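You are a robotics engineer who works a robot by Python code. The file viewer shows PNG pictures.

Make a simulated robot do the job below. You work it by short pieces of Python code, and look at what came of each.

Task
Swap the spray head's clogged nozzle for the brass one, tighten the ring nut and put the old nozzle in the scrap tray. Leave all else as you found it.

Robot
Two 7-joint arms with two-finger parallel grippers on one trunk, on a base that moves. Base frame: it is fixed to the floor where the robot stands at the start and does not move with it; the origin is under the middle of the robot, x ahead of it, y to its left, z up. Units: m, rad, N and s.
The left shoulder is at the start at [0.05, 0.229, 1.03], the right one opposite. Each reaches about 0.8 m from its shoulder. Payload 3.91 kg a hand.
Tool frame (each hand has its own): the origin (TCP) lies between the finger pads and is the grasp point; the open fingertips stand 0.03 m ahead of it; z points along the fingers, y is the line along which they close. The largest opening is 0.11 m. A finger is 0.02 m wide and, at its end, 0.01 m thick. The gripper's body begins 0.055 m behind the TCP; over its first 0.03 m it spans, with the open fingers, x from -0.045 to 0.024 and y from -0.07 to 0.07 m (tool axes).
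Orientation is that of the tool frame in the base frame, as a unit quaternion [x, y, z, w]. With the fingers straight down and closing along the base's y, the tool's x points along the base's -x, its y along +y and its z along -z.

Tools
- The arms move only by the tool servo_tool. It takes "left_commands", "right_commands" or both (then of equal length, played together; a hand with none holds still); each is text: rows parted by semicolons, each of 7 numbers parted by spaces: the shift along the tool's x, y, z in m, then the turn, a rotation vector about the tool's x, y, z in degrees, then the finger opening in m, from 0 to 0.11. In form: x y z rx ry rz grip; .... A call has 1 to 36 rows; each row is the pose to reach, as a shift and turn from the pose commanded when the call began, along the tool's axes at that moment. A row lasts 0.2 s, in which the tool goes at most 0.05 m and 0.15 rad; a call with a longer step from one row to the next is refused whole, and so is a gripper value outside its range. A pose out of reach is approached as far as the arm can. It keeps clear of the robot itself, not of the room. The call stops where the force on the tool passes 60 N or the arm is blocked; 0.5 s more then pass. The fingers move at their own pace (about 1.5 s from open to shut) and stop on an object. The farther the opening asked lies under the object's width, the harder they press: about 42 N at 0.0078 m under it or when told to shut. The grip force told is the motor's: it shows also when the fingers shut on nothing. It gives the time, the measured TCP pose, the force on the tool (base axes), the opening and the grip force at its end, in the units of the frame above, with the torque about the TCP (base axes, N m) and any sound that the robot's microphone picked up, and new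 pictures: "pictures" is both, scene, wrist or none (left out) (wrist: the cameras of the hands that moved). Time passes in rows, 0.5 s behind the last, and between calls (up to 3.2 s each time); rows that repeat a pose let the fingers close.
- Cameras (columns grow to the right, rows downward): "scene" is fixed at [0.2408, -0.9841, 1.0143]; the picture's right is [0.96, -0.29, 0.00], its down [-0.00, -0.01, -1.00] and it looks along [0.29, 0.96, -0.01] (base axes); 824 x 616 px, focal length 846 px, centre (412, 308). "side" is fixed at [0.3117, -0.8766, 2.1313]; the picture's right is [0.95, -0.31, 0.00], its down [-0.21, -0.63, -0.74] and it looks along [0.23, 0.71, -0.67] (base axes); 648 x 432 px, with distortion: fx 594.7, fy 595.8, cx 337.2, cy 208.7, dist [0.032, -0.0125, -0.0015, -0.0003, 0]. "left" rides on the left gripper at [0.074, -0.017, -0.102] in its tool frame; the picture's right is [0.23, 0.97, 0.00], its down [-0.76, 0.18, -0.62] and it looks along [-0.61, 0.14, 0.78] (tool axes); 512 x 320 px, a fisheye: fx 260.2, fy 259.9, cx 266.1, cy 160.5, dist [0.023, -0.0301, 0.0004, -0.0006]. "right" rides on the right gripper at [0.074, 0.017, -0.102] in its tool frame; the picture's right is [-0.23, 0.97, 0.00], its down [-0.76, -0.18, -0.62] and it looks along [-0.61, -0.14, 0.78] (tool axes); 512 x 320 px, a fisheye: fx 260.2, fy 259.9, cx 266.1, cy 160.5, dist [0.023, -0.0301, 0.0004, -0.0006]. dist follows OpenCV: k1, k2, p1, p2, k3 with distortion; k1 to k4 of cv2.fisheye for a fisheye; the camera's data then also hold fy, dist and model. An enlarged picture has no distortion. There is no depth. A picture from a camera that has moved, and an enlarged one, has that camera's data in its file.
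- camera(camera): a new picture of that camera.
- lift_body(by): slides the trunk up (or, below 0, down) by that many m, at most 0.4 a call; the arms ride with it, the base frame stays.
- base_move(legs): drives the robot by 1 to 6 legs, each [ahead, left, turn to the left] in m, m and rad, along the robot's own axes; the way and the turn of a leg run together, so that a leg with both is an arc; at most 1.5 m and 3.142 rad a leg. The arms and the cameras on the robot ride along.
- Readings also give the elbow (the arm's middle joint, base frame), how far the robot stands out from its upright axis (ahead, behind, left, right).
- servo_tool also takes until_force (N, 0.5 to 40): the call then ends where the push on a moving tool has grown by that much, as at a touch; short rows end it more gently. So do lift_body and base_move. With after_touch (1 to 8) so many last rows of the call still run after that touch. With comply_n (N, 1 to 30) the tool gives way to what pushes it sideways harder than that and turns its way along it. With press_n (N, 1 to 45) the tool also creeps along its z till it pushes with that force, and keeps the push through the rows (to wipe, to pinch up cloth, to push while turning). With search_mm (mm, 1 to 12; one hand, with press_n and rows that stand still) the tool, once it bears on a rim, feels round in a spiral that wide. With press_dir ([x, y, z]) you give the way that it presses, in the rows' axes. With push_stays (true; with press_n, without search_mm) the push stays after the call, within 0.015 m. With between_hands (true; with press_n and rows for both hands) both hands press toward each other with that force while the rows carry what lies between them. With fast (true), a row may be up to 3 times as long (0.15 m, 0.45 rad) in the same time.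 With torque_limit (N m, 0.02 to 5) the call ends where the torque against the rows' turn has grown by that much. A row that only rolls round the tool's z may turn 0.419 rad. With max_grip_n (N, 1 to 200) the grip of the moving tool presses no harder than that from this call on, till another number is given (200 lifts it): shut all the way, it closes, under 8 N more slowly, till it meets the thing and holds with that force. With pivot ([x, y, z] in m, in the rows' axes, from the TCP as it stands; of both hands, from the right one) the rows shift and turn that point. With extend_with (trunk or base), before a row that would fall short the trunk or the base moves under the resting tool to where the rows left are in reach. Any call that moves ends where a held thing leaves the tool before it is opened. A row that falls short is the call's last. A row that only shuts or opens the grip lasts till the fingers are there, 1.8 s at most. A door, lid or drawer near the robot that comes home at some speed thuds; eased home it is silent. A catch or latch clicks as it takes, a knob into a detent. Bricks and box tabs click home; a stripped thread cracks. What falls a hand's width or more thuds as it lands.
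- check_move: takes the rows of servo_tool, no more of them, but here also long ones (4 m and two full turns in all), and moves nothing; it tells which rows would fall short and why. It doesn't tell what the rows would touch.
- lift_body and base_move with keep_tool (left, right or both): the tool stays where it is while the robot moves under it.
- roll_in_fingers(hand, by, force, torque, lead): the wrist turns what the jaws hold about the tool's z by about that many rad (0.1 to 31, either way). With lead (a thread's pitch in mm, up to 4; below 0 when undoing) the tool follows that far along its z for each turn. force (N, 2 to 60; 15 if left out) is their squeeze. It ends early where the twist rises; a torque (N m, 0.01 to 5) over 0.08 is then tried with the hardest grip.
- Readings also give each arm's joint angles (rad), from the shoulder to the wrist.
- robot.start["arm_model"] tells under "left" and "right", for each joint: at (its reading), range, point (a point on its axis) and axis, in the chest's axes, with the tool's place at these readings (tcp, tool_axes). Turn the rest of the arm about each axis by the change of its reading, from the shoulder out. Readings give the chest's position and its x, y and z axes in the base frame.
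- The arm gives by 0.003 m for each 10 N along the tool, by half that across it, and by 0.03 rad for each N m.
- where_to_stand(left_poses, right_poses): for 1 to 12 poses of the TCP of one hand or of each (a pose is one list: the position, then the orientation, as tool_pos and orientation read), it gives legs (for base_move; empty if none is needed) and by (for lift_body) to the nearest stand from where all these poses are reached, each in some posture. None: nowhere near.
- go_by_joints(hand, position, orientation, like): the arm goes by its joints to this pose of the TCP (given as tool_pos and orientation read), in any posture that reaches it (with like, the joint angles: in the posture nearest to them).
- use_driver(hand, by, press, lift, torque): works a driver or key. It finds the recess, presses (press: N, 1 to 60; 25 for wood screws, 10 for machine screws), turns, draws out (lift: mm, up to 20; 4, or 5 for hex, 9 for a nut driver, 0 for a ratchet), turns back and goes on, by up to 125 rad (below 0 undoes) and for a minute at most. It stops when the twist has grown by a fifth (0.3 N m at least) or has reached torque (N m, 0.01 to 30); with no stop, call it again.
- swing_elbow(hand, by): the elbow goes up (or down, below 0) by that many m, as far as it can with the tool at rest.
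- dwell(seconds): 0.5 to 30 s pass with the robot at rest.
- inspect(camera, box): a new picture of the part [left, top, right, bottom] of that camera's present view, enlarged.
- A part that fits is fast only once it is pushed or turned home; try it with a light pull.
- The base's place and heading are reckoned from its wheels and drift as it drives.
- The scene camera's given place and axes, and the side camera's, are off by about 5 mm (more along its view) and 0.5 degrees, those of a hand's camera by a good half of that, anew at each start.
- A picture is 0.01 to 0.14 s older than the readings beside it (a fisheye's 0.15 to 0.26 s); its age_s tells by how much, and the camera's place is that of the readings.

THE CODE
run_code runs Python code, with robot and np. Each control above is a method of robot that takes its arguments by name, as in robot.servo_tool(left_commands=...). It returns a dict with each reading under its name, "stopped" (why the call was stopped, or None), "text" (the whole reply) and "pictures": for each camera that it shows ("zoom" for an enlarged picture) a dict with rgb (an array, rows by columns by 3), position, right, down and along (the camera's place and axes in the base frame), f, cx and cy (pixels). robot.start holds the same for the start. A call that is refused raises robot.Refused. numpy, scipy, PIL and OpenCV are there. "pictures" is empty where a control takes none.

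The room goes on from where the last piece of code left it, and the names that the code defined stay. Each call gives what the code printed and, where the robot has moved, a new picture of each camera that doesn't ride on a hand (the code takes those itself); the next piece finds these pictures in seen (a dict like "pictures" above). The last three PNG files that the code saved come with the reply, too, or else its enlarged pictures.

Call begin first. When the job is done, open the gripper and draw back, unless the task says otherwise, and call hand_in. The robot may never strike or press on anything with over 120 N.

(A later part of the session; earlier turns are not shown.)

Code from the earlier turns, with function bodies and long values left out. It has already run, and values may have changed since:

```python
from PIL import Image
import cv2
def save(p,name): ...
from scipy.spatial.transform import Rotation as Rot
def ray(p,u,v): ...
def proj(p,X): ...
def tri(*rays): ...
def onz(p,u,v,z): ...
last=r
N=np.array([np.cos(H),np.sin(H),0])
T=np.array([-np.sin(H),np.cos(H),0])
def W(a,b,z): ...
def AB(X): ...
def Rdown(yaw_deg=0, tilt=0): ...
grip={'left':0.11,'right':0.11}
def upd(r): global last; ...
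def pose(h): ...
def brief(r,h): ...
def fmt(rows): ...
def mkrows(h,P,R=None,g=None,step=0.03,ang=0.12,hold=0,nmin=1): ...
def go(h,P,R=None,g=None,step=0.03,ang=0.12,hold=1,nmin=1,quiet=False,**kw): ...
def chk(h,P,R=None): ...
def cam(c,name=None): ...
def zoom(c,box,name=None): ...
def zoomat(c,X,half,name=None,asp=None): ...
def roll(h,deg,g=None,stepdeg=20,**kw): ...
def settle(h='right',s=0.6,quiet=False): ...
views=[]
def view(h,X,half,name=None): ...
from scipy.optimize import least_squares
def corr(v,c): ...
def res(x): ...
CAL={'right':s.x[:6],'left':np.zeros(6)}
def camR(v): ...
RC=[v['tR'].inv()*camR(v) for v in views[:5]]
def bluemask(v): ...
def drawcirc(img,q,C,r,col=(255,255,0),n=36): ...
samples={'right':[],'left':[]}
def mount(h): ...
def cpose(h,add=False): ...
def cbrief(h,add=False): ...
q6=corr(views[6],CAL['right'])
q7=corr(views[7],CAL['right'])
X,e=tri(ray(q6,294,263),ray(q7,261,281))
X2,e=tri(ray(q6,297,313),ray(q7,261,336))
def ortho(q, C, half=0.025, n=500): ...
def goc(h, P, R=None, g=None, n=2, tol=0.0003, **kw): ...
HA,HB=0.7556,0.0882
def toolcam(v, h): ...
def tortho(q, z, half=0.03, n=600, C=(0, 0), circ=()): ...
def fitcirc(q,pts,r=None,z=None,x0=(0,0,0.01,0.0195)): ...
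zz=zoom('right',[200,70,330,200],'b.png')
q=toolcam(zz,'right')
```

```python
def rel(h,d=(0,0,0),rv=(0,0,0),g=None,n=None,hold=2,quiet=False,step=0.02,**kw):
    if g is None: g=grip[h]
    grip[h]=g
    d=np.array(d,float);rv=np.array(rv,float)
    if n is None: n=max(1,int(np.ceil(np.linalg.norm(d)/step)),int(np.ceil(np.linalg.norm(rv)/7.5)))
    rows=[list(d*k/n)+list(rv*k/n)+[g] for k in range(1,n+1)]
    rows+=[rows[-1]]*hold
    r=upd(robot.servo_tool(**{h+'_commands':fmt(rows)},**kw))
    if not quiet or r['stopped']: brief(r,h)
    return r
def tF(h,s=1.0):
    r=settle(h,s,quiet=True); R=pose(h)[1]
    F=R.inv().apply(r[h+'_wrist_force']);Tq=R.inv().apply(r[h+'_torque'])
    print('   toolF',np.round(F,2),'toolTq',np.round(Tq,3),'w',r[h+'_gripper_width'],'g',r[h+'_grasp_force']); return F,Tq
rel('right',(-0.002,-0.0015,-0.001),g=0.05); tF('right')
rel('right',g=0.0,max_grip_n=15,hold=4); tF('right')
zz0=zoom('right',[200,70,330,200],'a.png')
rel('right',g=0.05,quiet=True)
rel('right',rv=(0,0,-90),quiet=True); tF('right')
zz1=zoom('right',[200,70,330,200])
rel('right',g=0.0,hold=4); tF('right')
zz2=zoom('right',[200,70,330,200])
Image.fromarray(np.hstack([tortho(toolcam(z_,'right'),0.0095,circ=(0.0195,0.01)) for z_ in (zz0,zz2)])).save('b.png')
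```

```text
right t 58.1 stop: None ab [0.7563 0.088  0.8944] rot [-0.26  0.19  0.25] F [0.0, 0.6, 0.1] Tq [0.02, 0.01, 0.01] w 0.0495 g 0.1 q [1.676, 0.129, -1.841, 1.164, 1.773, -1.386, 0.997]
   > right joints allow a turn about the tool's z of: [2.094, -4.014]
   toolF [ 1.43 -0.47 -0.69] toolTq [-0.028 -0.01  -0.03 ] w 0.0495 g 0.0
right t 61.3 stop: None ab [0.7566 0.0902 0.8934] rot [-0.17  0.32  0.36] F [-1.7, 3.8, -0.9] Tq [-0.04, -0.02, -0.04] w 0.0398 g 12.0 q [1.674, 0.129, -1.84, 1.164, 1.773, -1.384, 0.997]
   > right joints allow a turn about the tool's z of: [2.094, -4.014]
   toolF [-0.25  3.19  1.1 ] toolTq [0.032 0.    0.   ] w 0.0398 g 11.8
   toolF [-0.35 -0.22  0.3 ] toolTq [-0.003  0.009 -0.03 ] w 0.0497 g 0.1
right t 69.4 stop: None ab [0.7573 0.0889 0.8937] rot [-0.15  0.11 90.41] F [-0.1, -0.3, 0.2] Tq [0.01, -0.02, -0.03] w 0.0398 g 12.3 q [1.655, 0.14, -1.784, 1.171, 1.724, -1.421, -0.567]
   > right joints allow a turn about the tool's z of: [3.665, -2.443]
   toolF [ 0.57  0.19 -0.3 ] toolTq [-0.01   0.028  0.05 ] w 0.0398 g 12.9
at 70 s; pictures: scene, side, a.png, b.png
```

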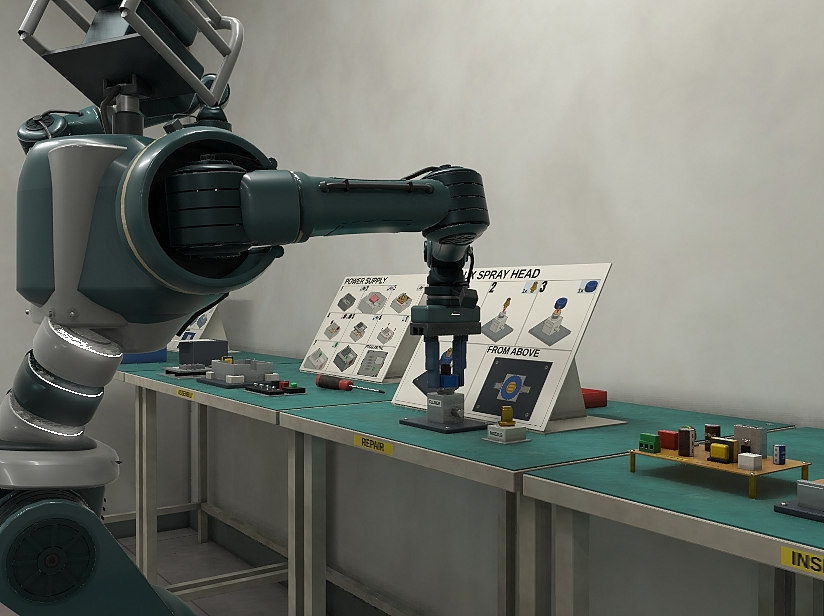

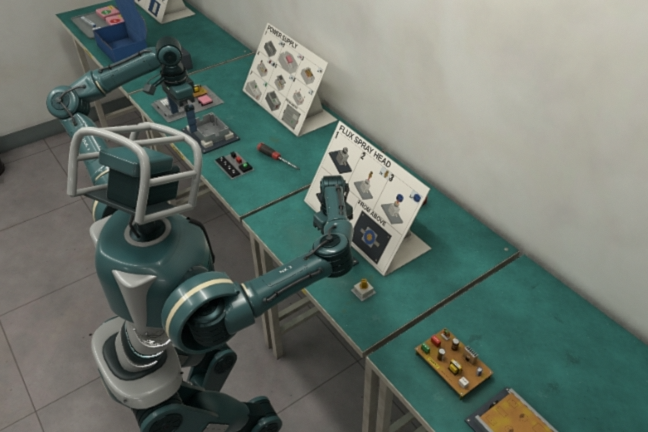

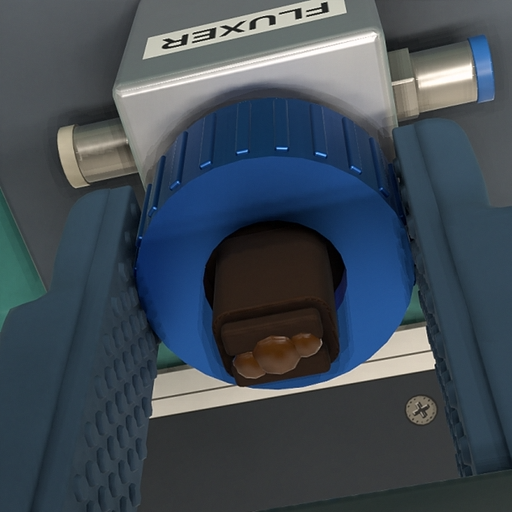

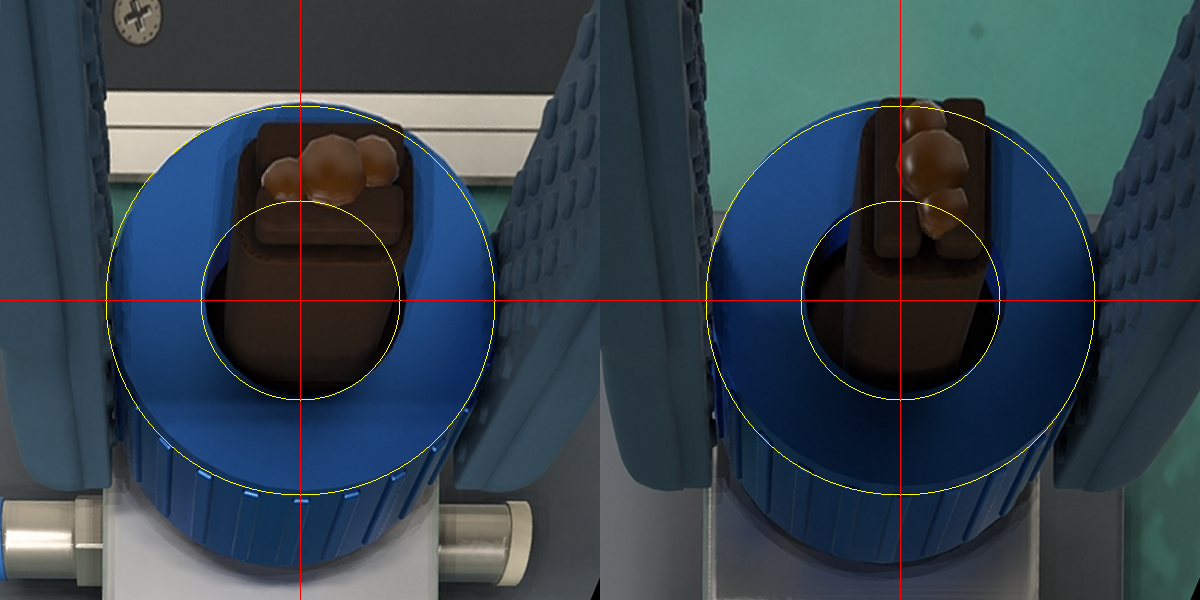

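```python
HA,HB=0.7563,0.0888
rel('right',g=0.05,quiet=True)
rel('right',(-0.0004,0,0),rv=(0,0,90),quiet=True)
rel('right',g=0.0,max_grip_n=200,hold=4); tF('right')
for i in range(6):
    r=rel('right',rv=(0,0,-2),quiet=True,hold=1,torque_limit=2.0); print(r['right_torque'],r['right_wrist_force'],r['right_joint angles'][6])
brief(r,'right')
zz3=zoom('right',[200,70,330,200],'a.png')
```

```text
right t 75.9 stop: None ab [0.7559 0.0891 0.8944] rot [-0.26  0.19  0.14] F [0.1, -0.9, 0.6] Tq [-0.01, 0.0, 0.06] w 0.0392 g 41.8 q [1.682, 0.127, -1.843, 1.164, 1.778, -1.384, 1.0]
   > right joints allow a turn about the tool's z of: [2.094, -4.014]
   toolF [ 0.16  0.79 -0.5 ] toolTq [-0.006 -0.013 -0.01 ] w 0.0392 g 41.7
[0.0, 0.02, -0.36] [-0.6, -0.6, 0.6] 0.979
[-0.02, 0.02, -0.35] [-0.2, -0.1, 0.1] 0.941
[-0.01, 0.04, -0.37] [-0.4, -0.6, 0.6] 0.906
[-0.02, -0.01, -0.34] [-0.7, -0.7, -0.3] 0.873
[-0.02, 0.04, -0.32] [0.2, -0.6, 0.2] 0.838
[0.01, -0.02, -0.26] [-0.8, -0.5, -0.3] 0.803
right t 79.9 stop: None ab [0.7558 0.0892 0.8945] rot [-0.47  0.04 11.63] F [-0.8, -0.5, -0.3] Tq [0.01, -0.02, -0.26] w 0.0392 g 41.7 q [1.672, 0.129, -1.826, 1.164, 1.759, -1.396, 0.803]
   > right joints allow a turn about the tool's z of: [2.269, -3.665]
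at 80 s; pictures: scene, side, a.png
```

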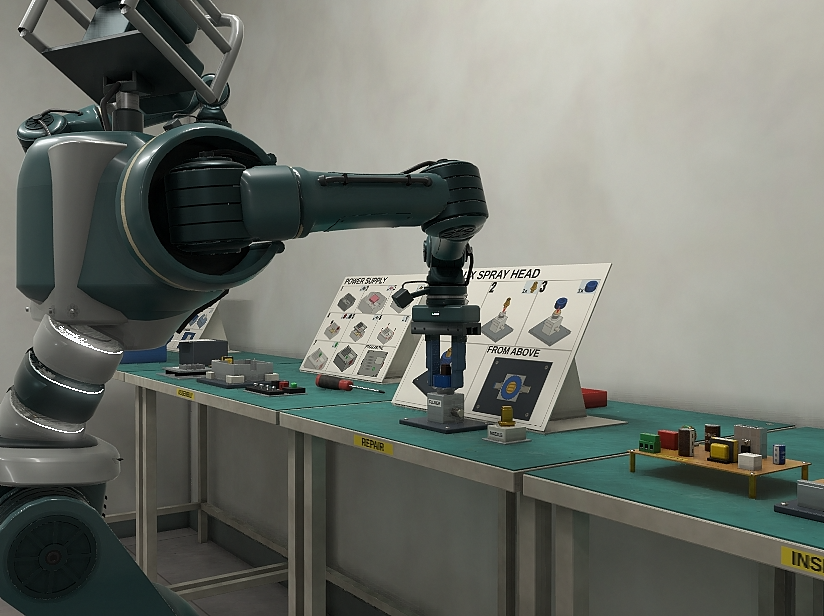

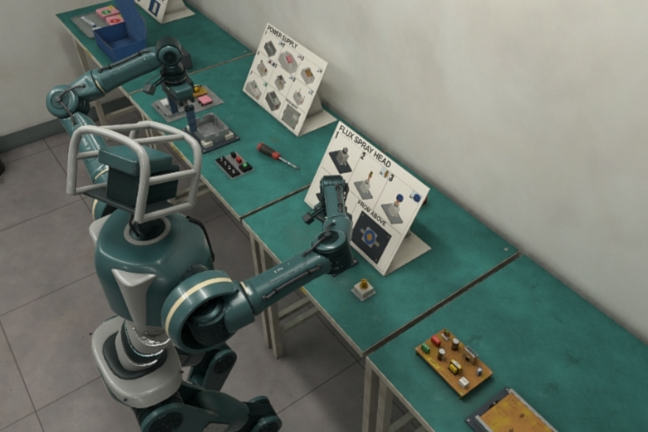

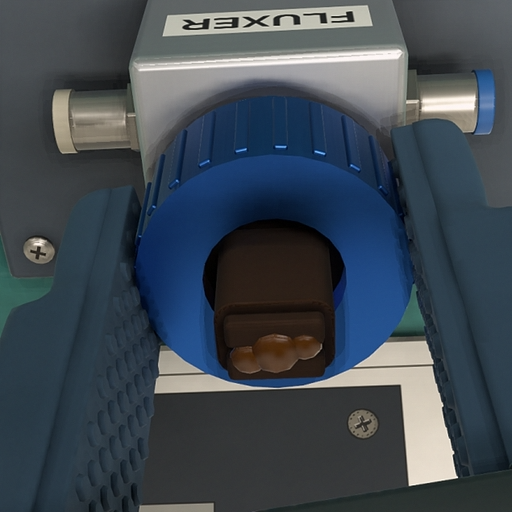

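```python
tot=12
for dg in [6,6,6,10,10,20,40,40]:
    r=rel('right',(0,0,-0.0015*dg/360),rv=(0,0,-dg),quiet=True,hold=1,torque_limit=1.0); tot+=dg
    print(tot,r['right_torque'],r['right_wrist_force'],r['right_joint angles'][6],r['right_tool_pos'][2])
zz3=zoom('right',[200,70,330,200],'a.png')
zoom('scene',[405,340,485,410],'b.png')
```

```text
18 [0.01, 0.03, -0.17] [0.4, 0.1, -0.7] 0.693 0.8945
24 [0.02, -0.02, -0.07] [0.0, -0.8, 0.7] 0.59 0.8945
30 [-0.03, -0.03, 0.0] [0.5, 0.2, 0.5] 0.485 0.8946
40 [0.01, -0.02, -0.05] [-0.6, -0.6, 0.0] 0.309 0.8946
50 [0.0, -0.01, -0.06] [0.0, -0.4, 2.5] 0.134 0.8946
70 [0.02, -0.01, -0.02] [0.6, -0.3, 4.6] -0.211 0.8947
110 [-0.07, -0.01, -0.05] [0.5, 0.2, 2.0] -0.909 0.8948
150 [0.37, -0.08, -0.04] [3.2, 1.4, -0.1] -1.607 0.8957
at 87 s; pictures: scene, side, a.png, b.png
```

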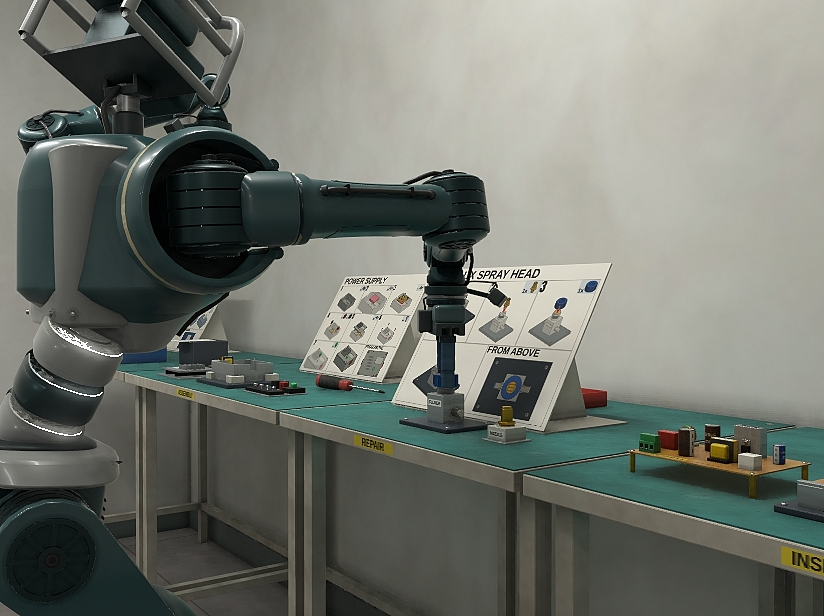

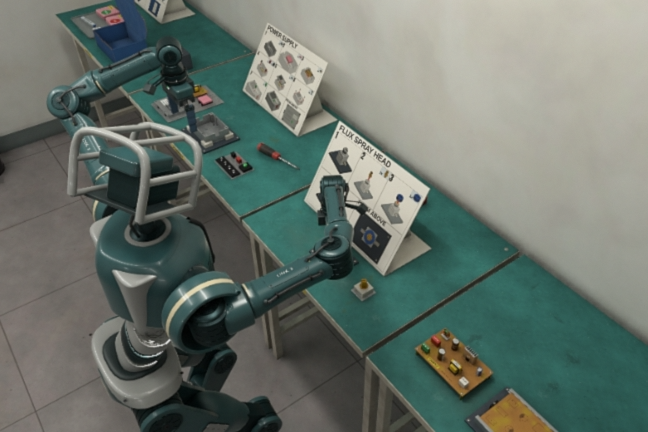

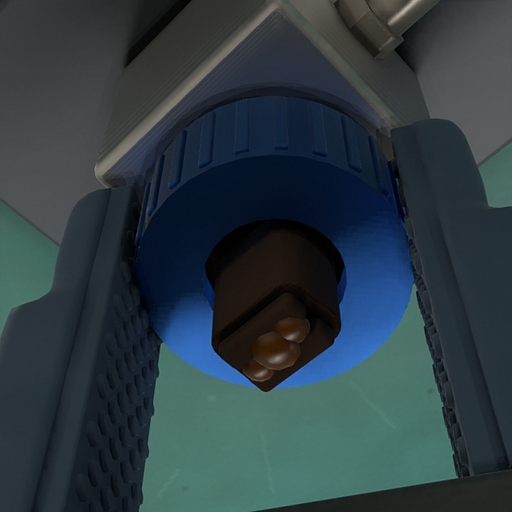

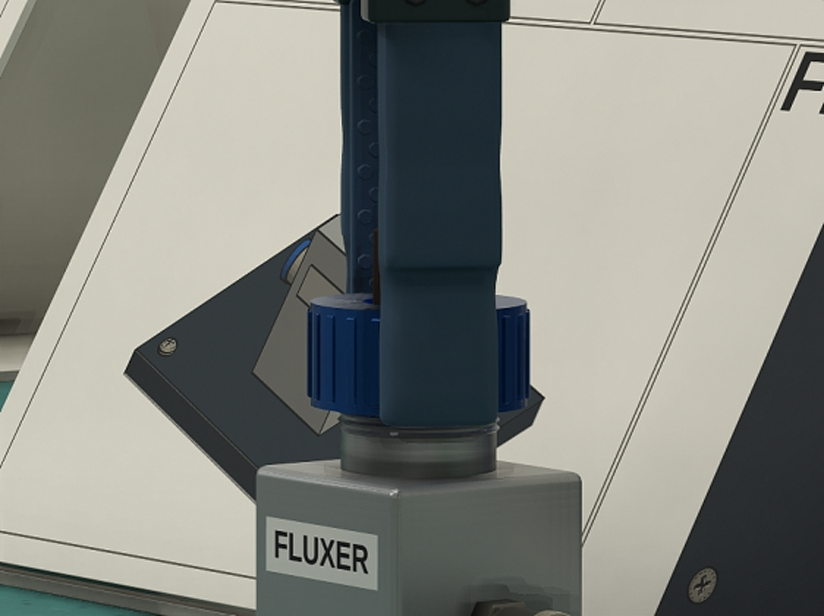

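```python
rel('right',g=0.05,quiet=True)
roll('right',130)
r=upd(robot.roll_in_fingers(hand='right',by=-6.28,force=15,lead=-1.5)); brief(r,'right')
settle(quiet=True); cbrief('right',True)
zz3=zoom('right',[200,70,330,200],'a.png')
zoom('scene',[405,340,485,410],'b.png')
```

```text
right t 90.1 stop: None ab [0.7566 0.089  0.8944] rot [-0.38  0.17 20.14] F [0.2, -0.1, 0.3] Tq [-0.01, -0.03, -0.03] w 0.0498 g 0.0 q [1.66, 0.133, -1.808, 1.164, 1.742, -1.407, 0.654]
   > right joints allow a turn about the tool's z of: [2.443, -3.665]
right t 114.8 stop: None ab [0.7567 0.0904 0.8977] rot [   0.24   -0.46 -160.22] F [-0.1, 0.9, 0.0] Tq [0.0, 0.02, 0.01] w 0.0597 g 0.1 q [1.456, 0.147, -1.454, 1.169, 1.421, -1.62, -2.475]
   > fingers rolled: -6.283
   > strokes: 3
right campose [0.7556 0.0874 0.8956] [   0.38   -0.52 -160.12]
at 115 s; pictures: scene, side, a.png, b.png
```

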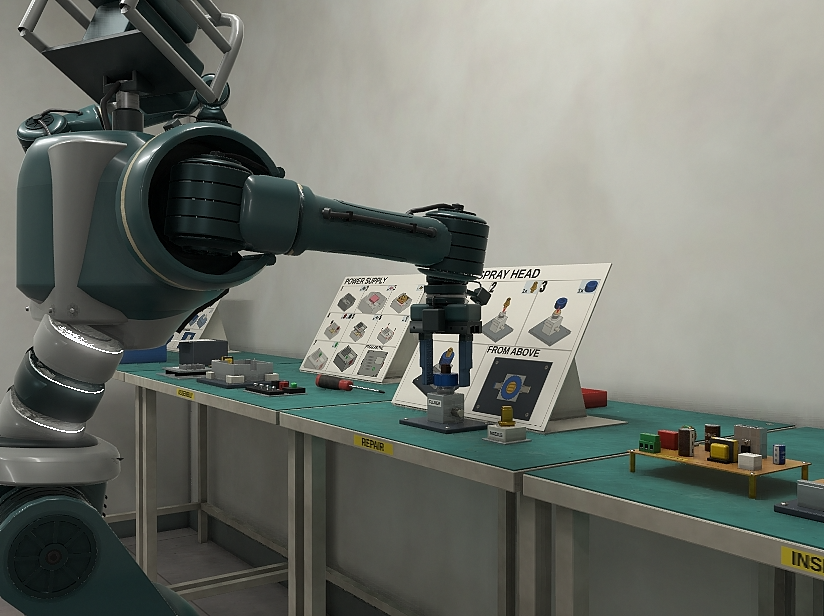

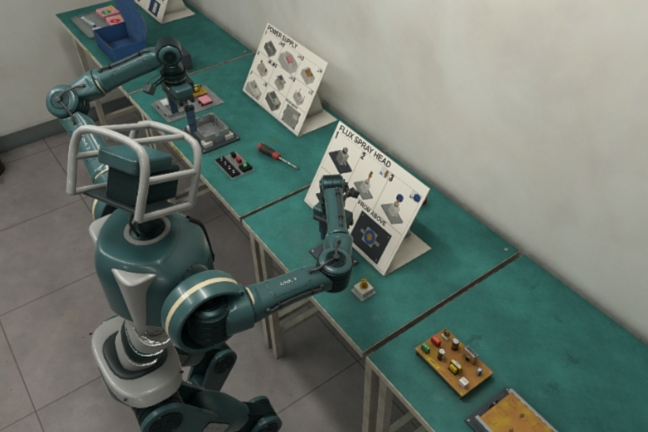

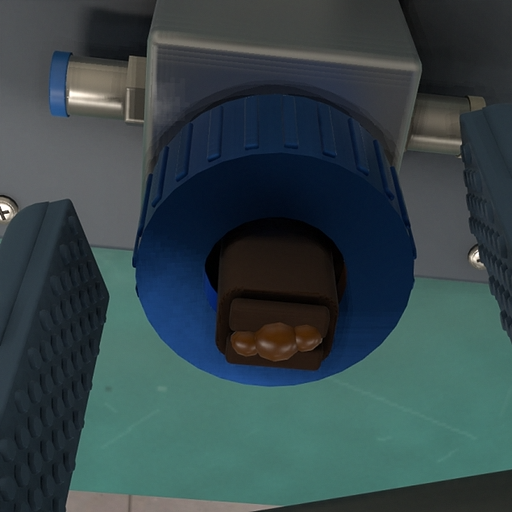

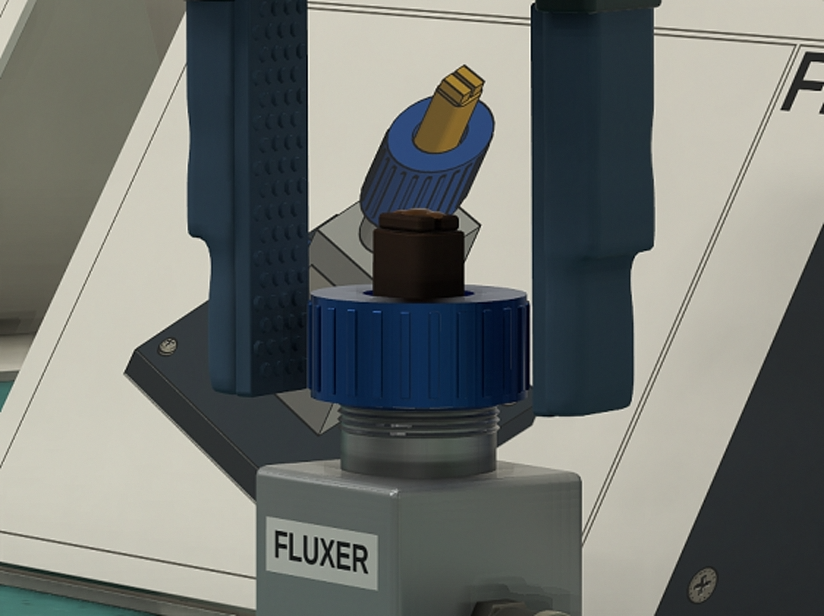

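```python
grip['right']=0.06
roll('right',180,g=0.05)
r=upd(robot.roll_in_fingers(hand='right',by=-25,force=15,lead=-1.5)); brief(r,'right')
settle(quiet=True); cbrief('right',True)
zz3=zoom('right',[200,70,330,200],'a.png')
zoom('scene',[405,340,485,410],'b.png')
```

```text
right t 117.7 stop: None ab [0.7565 0.09   0.8981] rot [-0.36  0.06 19.78] F [0.5, -0.2, 0.0] Tq [0.02, -0.01, 0.03] w 0.0499 g 0.1 q [1.363, 0.126, -1.286, 1.166, 1.276, -1.726, 0.644]
   > right joints allow a turn about the tool's z of: [2.443, -3.665]
right t 167.7 stop: it has come off its thread and is still held ab [0.7556 0.0891 0.9036] rot [   0.74   -0.67 -149.72] F [-0.5, 0.2, -0.8] Tq [0.01, 0.02, 0.03] w 0.0383 g 13.0 q [1.349, 0.119, -1.236, 1.18, 1.232, -1.765, -2.679]
   > fingers rolled: -12.741
   > strokes: 5
   > stopped: it has come off its thread and is still held
right campose [0.7555 0.0891 0.9043] [   0.73   -0.64 -149.74]
at 168 s; pictures: scene, side, a.png, b.png
```

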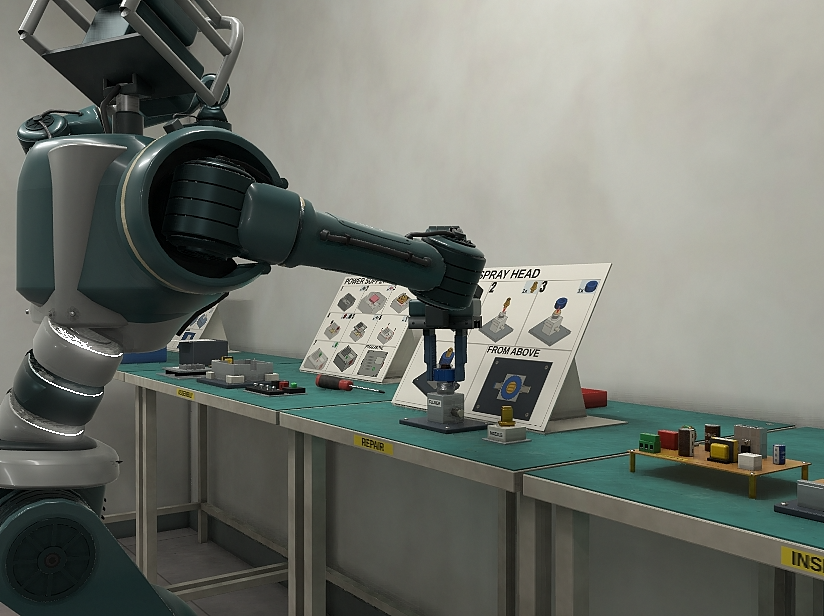

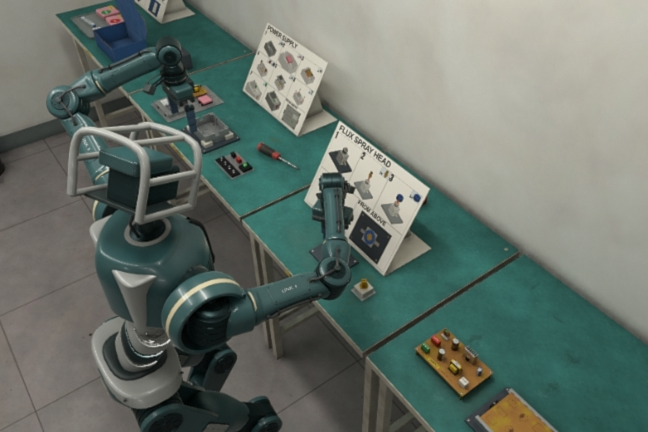

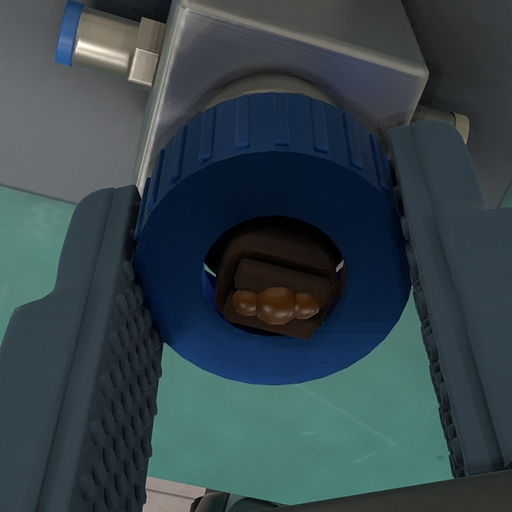

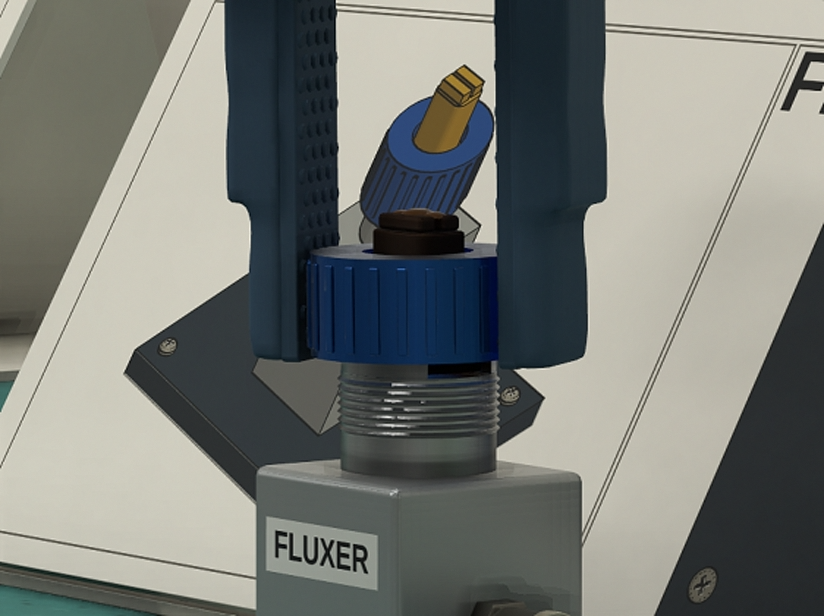

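```python
grip['right']=0.0
def relw(h,dW,R=None,**kw):
    # relative shift given in world axes; R: absolute target orientation or None
    p,Rr=pose(h)
    rv=(0,0,0) if R is None else (Rr.inv()*R).as_rotvec(degrees=True)
    return rel(h,Rr.inv().apply(dW),rv,**kw)
r=relw('right',(0,0,0.045),n=9,max_grip_n=20,until_force=6)
print(r['right_elbow'])
zoom('scene',[405,330,485,410],'b.png')
zz3=zoom('right',[200,70,330,200],'a.png')
```

```text
right t 170.7 stop: None ab [0.7557 0.0897 0.9506] rot [   0.74   -0.67 -149.72] F [0.0, -0.3, -0.6] Tq [-0.02, 0.03, 0.01] w 0.0382 g 22.3 q [1.468, 0.124, -1.274, 1.175, 1.349, -1.792, -2.66]
   > right joints allow a turn about the tool's z of: [5.76, -0.349]
[0.6002, 0.0436, 1.0823]
at 171 s; pictures: scene, side, b.png, a.png
```

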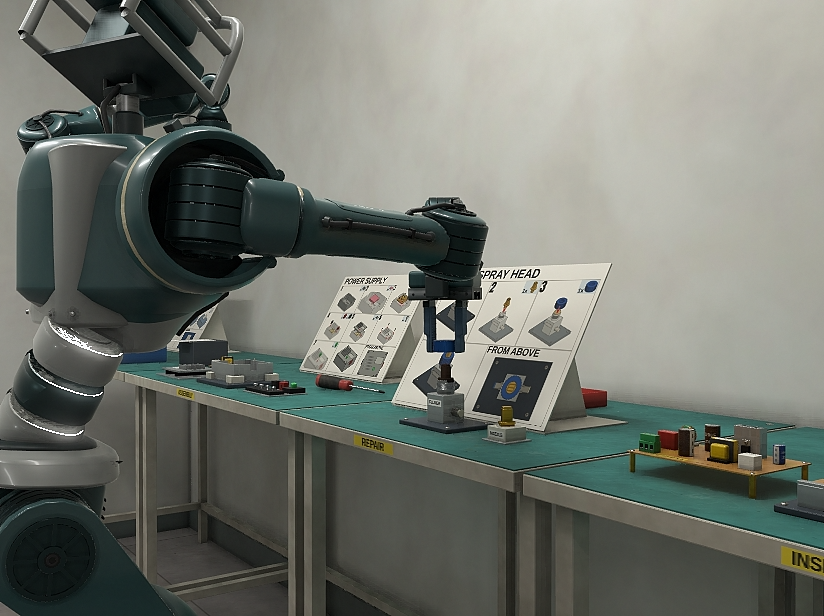

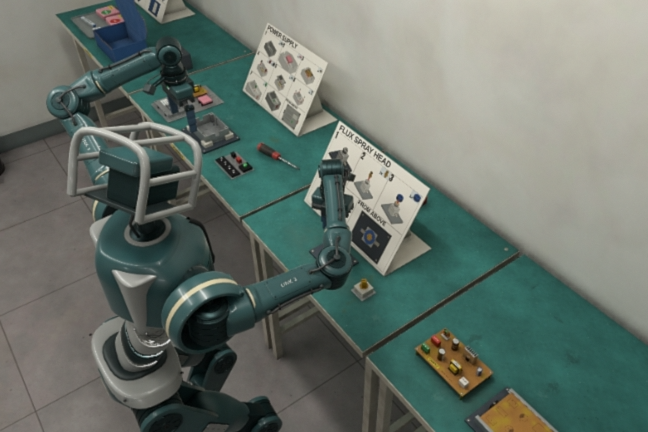

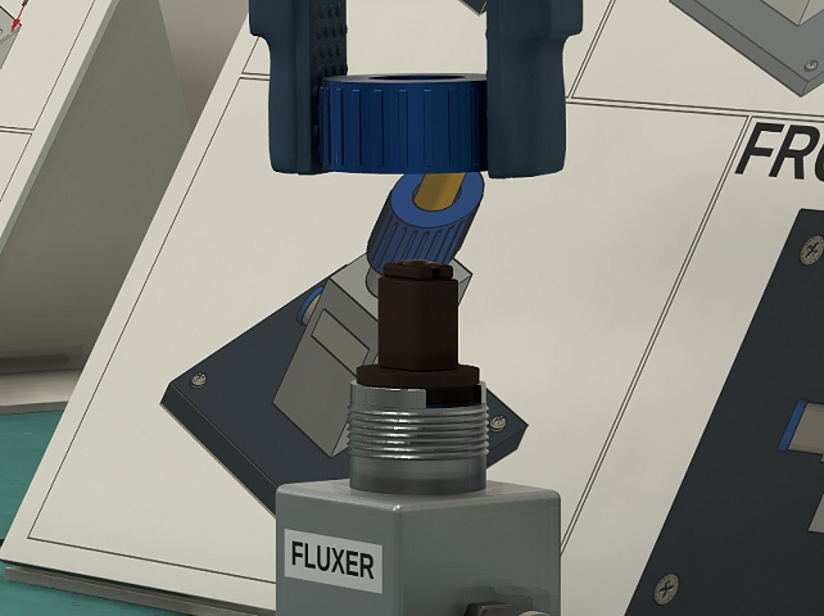

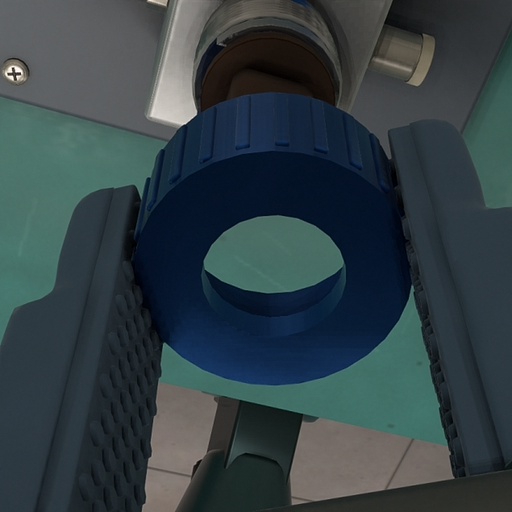

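```python
REFBOX=[420,358,470,400]
ref_old=zoom('scene',REFBOX,'a.png')
roll('right',-150+300)  # back toward yaw 0
NA,NB=0.72,-0.165
go('right',W(NA,NB,0.93),Rdown(0),quiet=True)
go('right',W(NA,NB,0.85),Rdown(0),quiet=True); r=settle(); print(r['right_elbow'])
r=relw('right',(0,0,-0.03),n=15,hold=0,until_force=3)
tF('right')
zoomat('scene',W(NA,NB,0.82),45,'b.png')
```

```text
right t 173.0 stop: None ab [0.7558 0.0897 0.9506] rot [-0.53 -0.45 60.41] F [-0.1, 0.0, -0.2] Tq [0.03, 0.0, 0.0] w 0.0382 g 21.7 q [1.463, 0.12, -1.255, 1.173, 1.337, -1.808, -0.047]
   > right joints allow a turn about the tool's z of: [3.142, -2.967]
right t 177.4 stop: None ab [ 0.7206 -0.1646  0.8507] rot [ 0.49 -0.15 -0.09] F [0.5, -0.1, -0.8] Tq [0.01, 0.04, 0.01] w 0.0382 g 22.2 q [1.196, 0.846, -1.232, 1.609, 1.328, -1.623, 0.714]
[0.563, -0.1772, 1.0274]
right t 180.4 stop: stopped in row 13 (right hand): the force on the tool changed by as much as was asked; the commanded pose now lies on the row's line, as far along as the tool got ab [ 0.72   -0.1642  0.8303] rot [ 0.38 -0.17  0.02] F [0.6, -0.9, 0.1] Tq [-0.06, -0.02, 0.01] w 0.0382 g 21.9 q [1.161, 0.838, -1.243, 1.593, 1.302, -1.583, 0.707]
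   > right joints allow a turn about the tool's z of: [2.269, -3.665]
   > stopped in row 13 (right hand): the force on the tool changed by as much as was asked; the commanded pose now lies on the row's line, as far along as the tool got
   toolF [0.   0.94 0.8 ] toolTq [ 0.038 -0.019 -0.03 ] w 0.0382 g 21.9
at 181 s; pictures: scene, side, a.png, b.png
```

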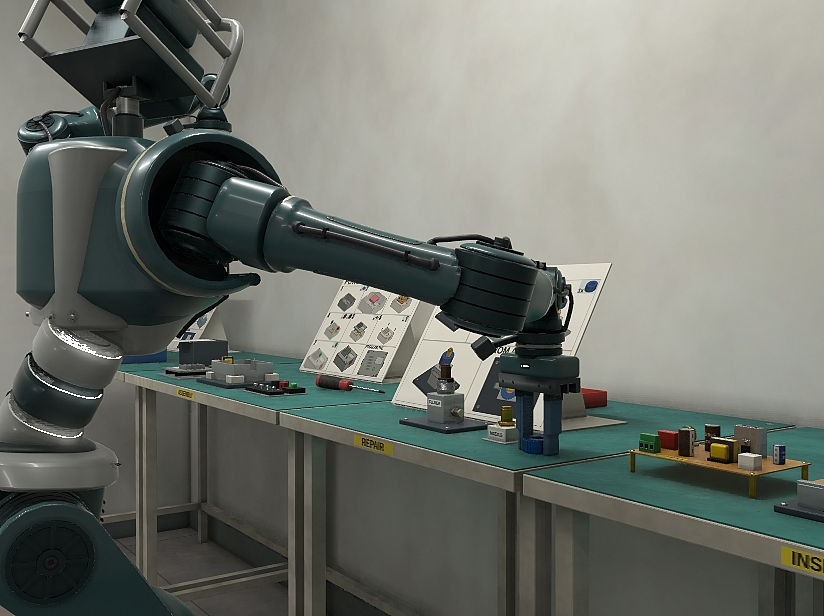

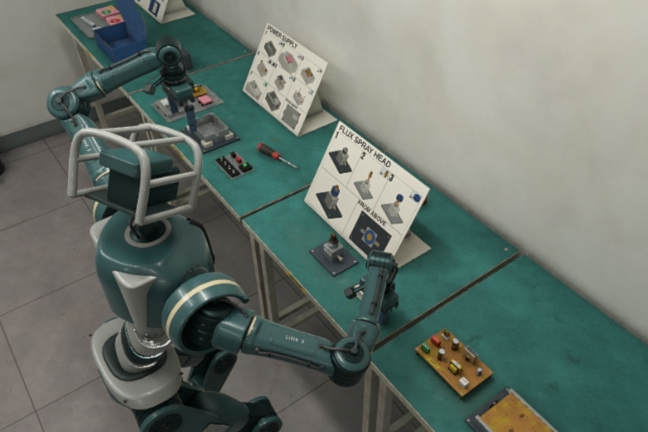

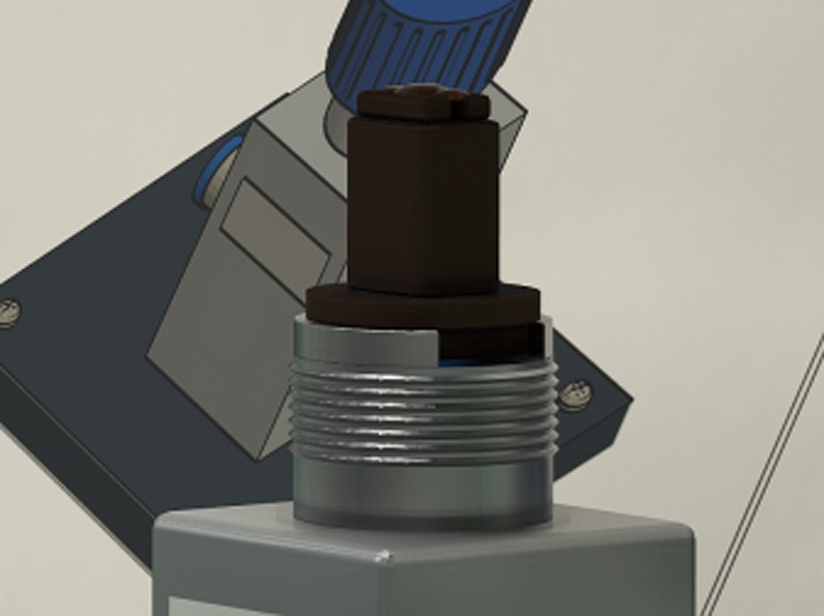

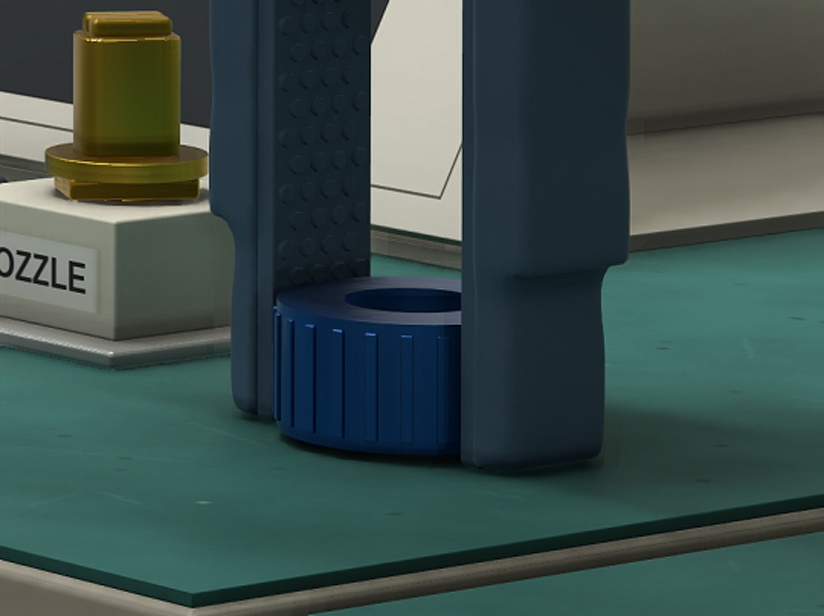

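```python
rel('right',(0,0,-0.0003),g=0.052,quiet=True,hold=3)
settle(quiet=True); NUTP,_=cbrief('right',True); print(AB(pose('right')[0]))
zn=zoom('right',[200,70,330,200])
Image.fromarray(tortho(toolcam(zn,'right'),0.011,circ=(0.0195,0.01))).save('a.png')
relw('right',(0,0,0.12))
brief(last,'left'); print(last['left_elbow'])
chk('left',W(0.70,0.3,1.05),Rdown(0))
chk('left',W(HA,HB,0.96),Rdown(0))
```

```text
right campose [ 0.7206 -0.1653  0.8297] [ 0.43 -0.23  0.04]
[ 0.72   -0.1642  0.8304]
right t 184.9 stop: None ab [ 0.721  -0.1639  0.9514] rot [ 0.51 -0.27  0.02] F [0.5, -0.6, -0.3] Tq [0.0, 0.01, -0.01] w 0.0522 g 0.1 q [1.351, 0.831, -1.131, 1.618, 1.431, -1.841, 0.737]
   > right joints allow a turn about the tool's z of: [2.269, -3.665]
left t 184.9 stop: None ab [0.5265 0.4997 1.1967] rot [ 0.    0.   -0.09] F [-0.2, 0.7, 0.5] Tq [0.01, 0.04, 0.01] w 0.11 g 0.0 q [0.182, 2.152, 0.33, 1.77, 2.278, -1.899, 0.367]
   > right joints allow a turn about the tool's z of: [2.269, -3.665]
[0.0607, 0.6389, 1.2768]
every row is in reach
left hand would fall short: row 13, 14, 15, 16, 17, 18 (row 13: joint 1, 2 at its end (1 is at the shoulder); short by 0.031 m and 0.0 rad; another posture of the arm reaches the last pose; with extend_with the robot looks for a place from which the rows are in reach)
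at 185 s; pictures: scene, side, a.png
```

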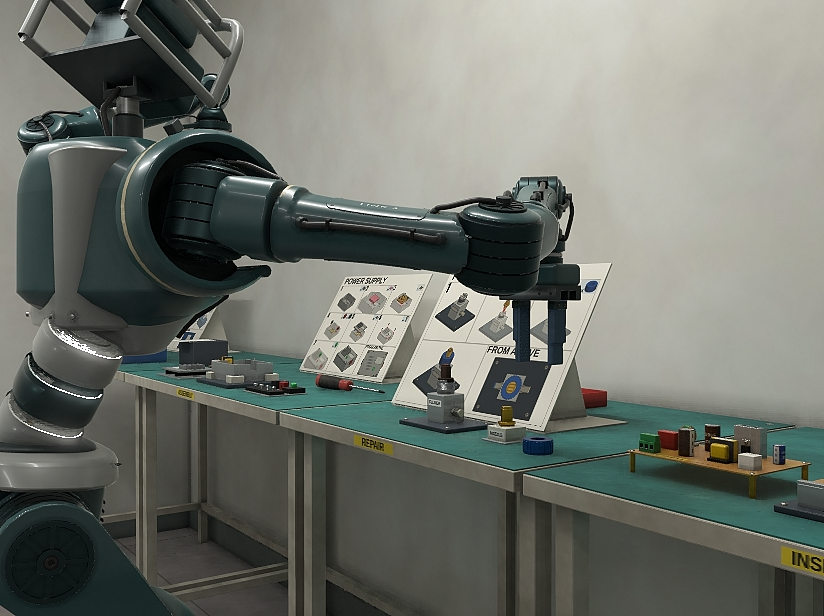

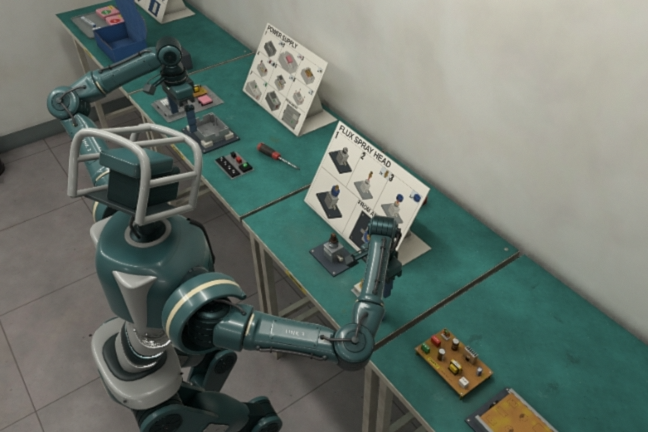

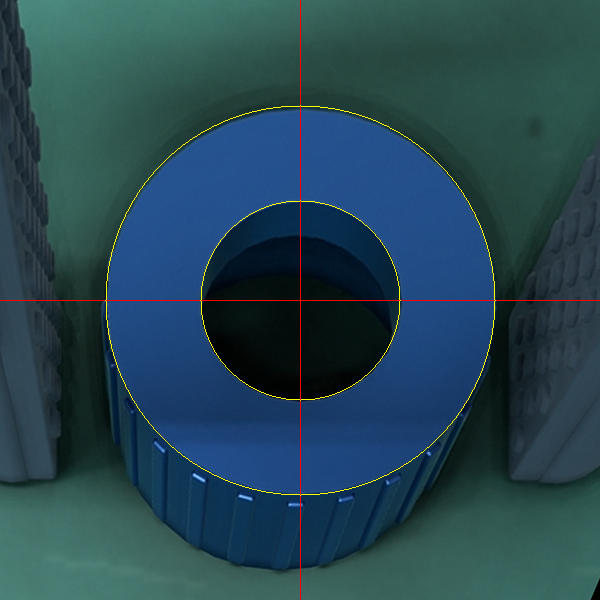

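```python
AM=robot.start['arm_model']
def fk(h,q,chest=None,axes=None):
    m=AM[h]; pts=np.array(m['point'],float); ax=np.array(m['axis'],float); ax/=np.linalg.norm(ax,axis=1)[:,None]
    tcp=np.array(m['tcp'],float); Rt=Rot.from_matrix(np.array(m['tool_axes'],float).T).as_matrix()
    R=np.eye(3); t=np.zeros(3); out=[]
    for i in range(7):
        out.append(R@pts[i]+t)
        Ri=Rot.from_rotvec(ax[i]*(q[i]-m['at'][i])).as_matrix()
        t=R@(pts[i]-Ri@pts[i])+t; R=R@Ri
    out.append(R@tcp+t); Rw=R@Rt
    c=np.array(last['chest position']) if chest is None else chest
    A=np.array(last['chest axes']).T if axes is None else axes
    return np.array(out)@A.T+c, A@Rw
for h in('left','right'):
    P_,R_=fk(h,last[h+'_joint angles']); print(P_[-1],last[h+'_tool_pos'],P_[3],last[h+'_elbow'])
def ik(h,P,R,q0,chest=None,axes=None,w=0.002):
    lo,hi=np.array(AM[h]['range']).T
    Rm=R.as_matrix()
    def f(q):
        p,r=fk(h,q,chest,axes)
        return np.concatenate([p[-1]-P,0.2*Rot.from_matrix(r@Rm.T).as_rotvec(),w*(q-q0)])
    s=least_squares(f,np.clip(q0,lo+0.06,hi-0.06),bounds=(lo+0.05,hi-0.05))
    return s.x,np.linalg.norm(s.fun[:6])
rng=np.random.default_rng(0)
lo,hi=np.array(AM['left']['range']).T
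for i in range(14):
    q,e=ik('left',W(HA,HB,0.91),Rdown(0),rng.uniform(lo,hi),w=0.0002)
    if e<1e-3: print(np.round(q,2),AB(fk('left',q)[0][3]))
```

```text
[0.3422 0.6394 1.1974] [0.3419, 0.6403, 1.1967] [0.062  0.637  1.2784] [0.0607, 0.6389, 1.2768]
[0.7362 0.0707 0.9523] [0.7359, 0.072, 0.9514] [ 0.5756 -0.1727  1.0621] [0.5751, -0.1739, 1.0572]
[ 2.   -0.11 -2.38  1.11  2.42 -1.12  0.82] [0.558  0.2825 1.2166]
[ 1.45  0.07 -1.37  1.11 -1.76  1.68 -2.13] [0.5819 0.3319 1.0697]
[ 1.66  0.08 -1.73  1.11 -1.42  1.47 -2.12] [0.5827 0.333  1.1261]
[ 1.19 -0.06 -0.88  1.11  0.86 -1.96  0.88] [0.5642 0.2969 0.999 ]
[ 1.19 -0.06 -0.88  1.11  0.86 -1.96  0.88] [0.5642 0.2969 0.999 ]
[ 1.22 -0.03 -0.95  1.11  0.94 -1.92  0.91] [0.5678 0.304  1.0076]
[ 1.32  0.03 -1.13  1.11  1.14 -1.83  0.97] [0.5755 0.3194 1.0325]
at 185 s; pictures: none, as the robot has not moved
```

```python
Pt=W(0.66,0.33,1.14)
q,e=ik('left',Pt,Rdown(0),np.array([1.9,0.5,-1.7,1.6,1.85,-1.6,0.9])); print(q,e)
r=upd(robot.go_by_joints(hand='left',position=list(Pt),orientation=list(Rdown(0).as_quat()),like=list(q))); brief(r,'left')
chk('left',W(HA,HB,0.97),Rdown(0))
```

```text
[ 2.1361  0.7963 -1.6175  1.6227  1.9977 -1.8998  0.8894] 6.651264342403608e-06
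left t 189.4 stop: None ab [0.6601 0.3295 1.1393] rot [-0.13  0.09  0.14] F [-0.1, 0.4, -0.2] Tq [-0.01, -0.05, 0.02] w 0.11 g 0.0 q [2.098, 0.794, -1.559, 1.616, 1.979, -1.929, 0.902]
every row is in reach
at 189 s; pictures: scene, side
```

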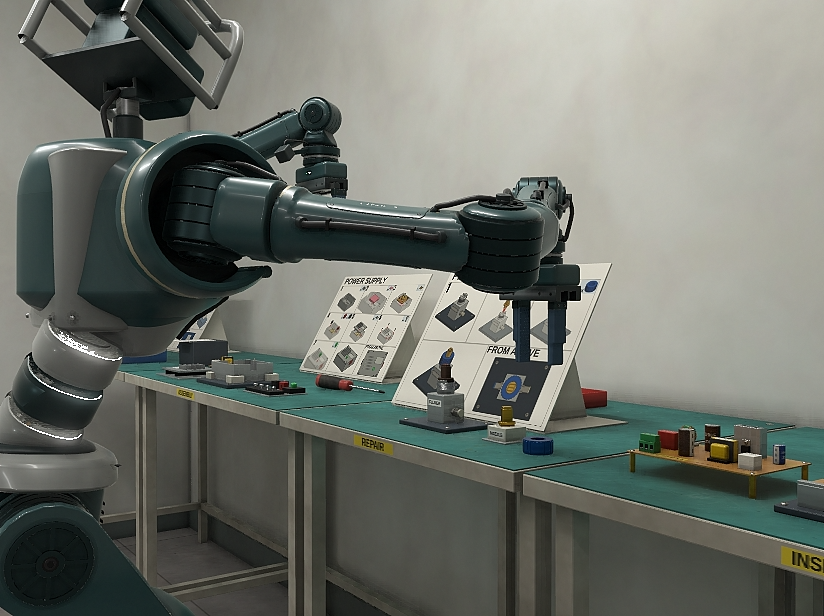

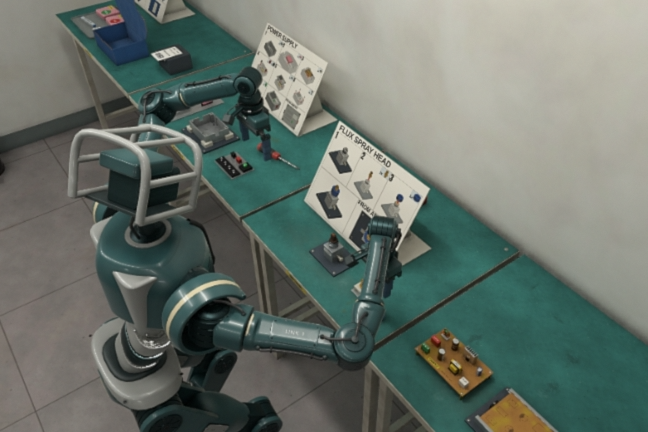

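```python
go('left',W(HA,HB,0.96),Rdown(0),g=0.11,quiet=True); settle('left'); cbrief('left',True)
view('left',W(HA,HB,0.83),95,'a.png')
go('left',W(HA,HB,0.96),Rdown(-90),quiet=True); settle('left'); cbrief('left',True)
view('left',W(HA,HB,0.83),95,'b.png')
```

```text
left t 192.7 stop: None ab [0.7559 0.0885 0.9584] rot [-0.11 -0.02  0.02] F [1.2, 0.2, -0.3] Tq [-0.01, -0.01, 0.0] w 0.11 g 0.1 q [1.756, 0.07, -1.723, 1.091, 1.801, -1.532, 1.004]
left campose [0.7562 0.0894 0.9586] [-0.2  -0.03 -0.05]
view 8
left t 196.6 stop: None ab [0.7547 0.0889 0.9621] rot [  0.15  -0.11 -90.  ] F [0.0, -0.1, -0.4] Tq [-0.01, 0.01, -0.06] w 0.11 g 0.2 q [1.719, 0.075, -1.639, 1.089, 1.728, -1.588, -0.56]
left campose [0.7551 0.0904 0.9619] [  0.05  -0.08 -90.  ]
view 9
at 197 s; pictures: scene, side, a.png, b.png
```

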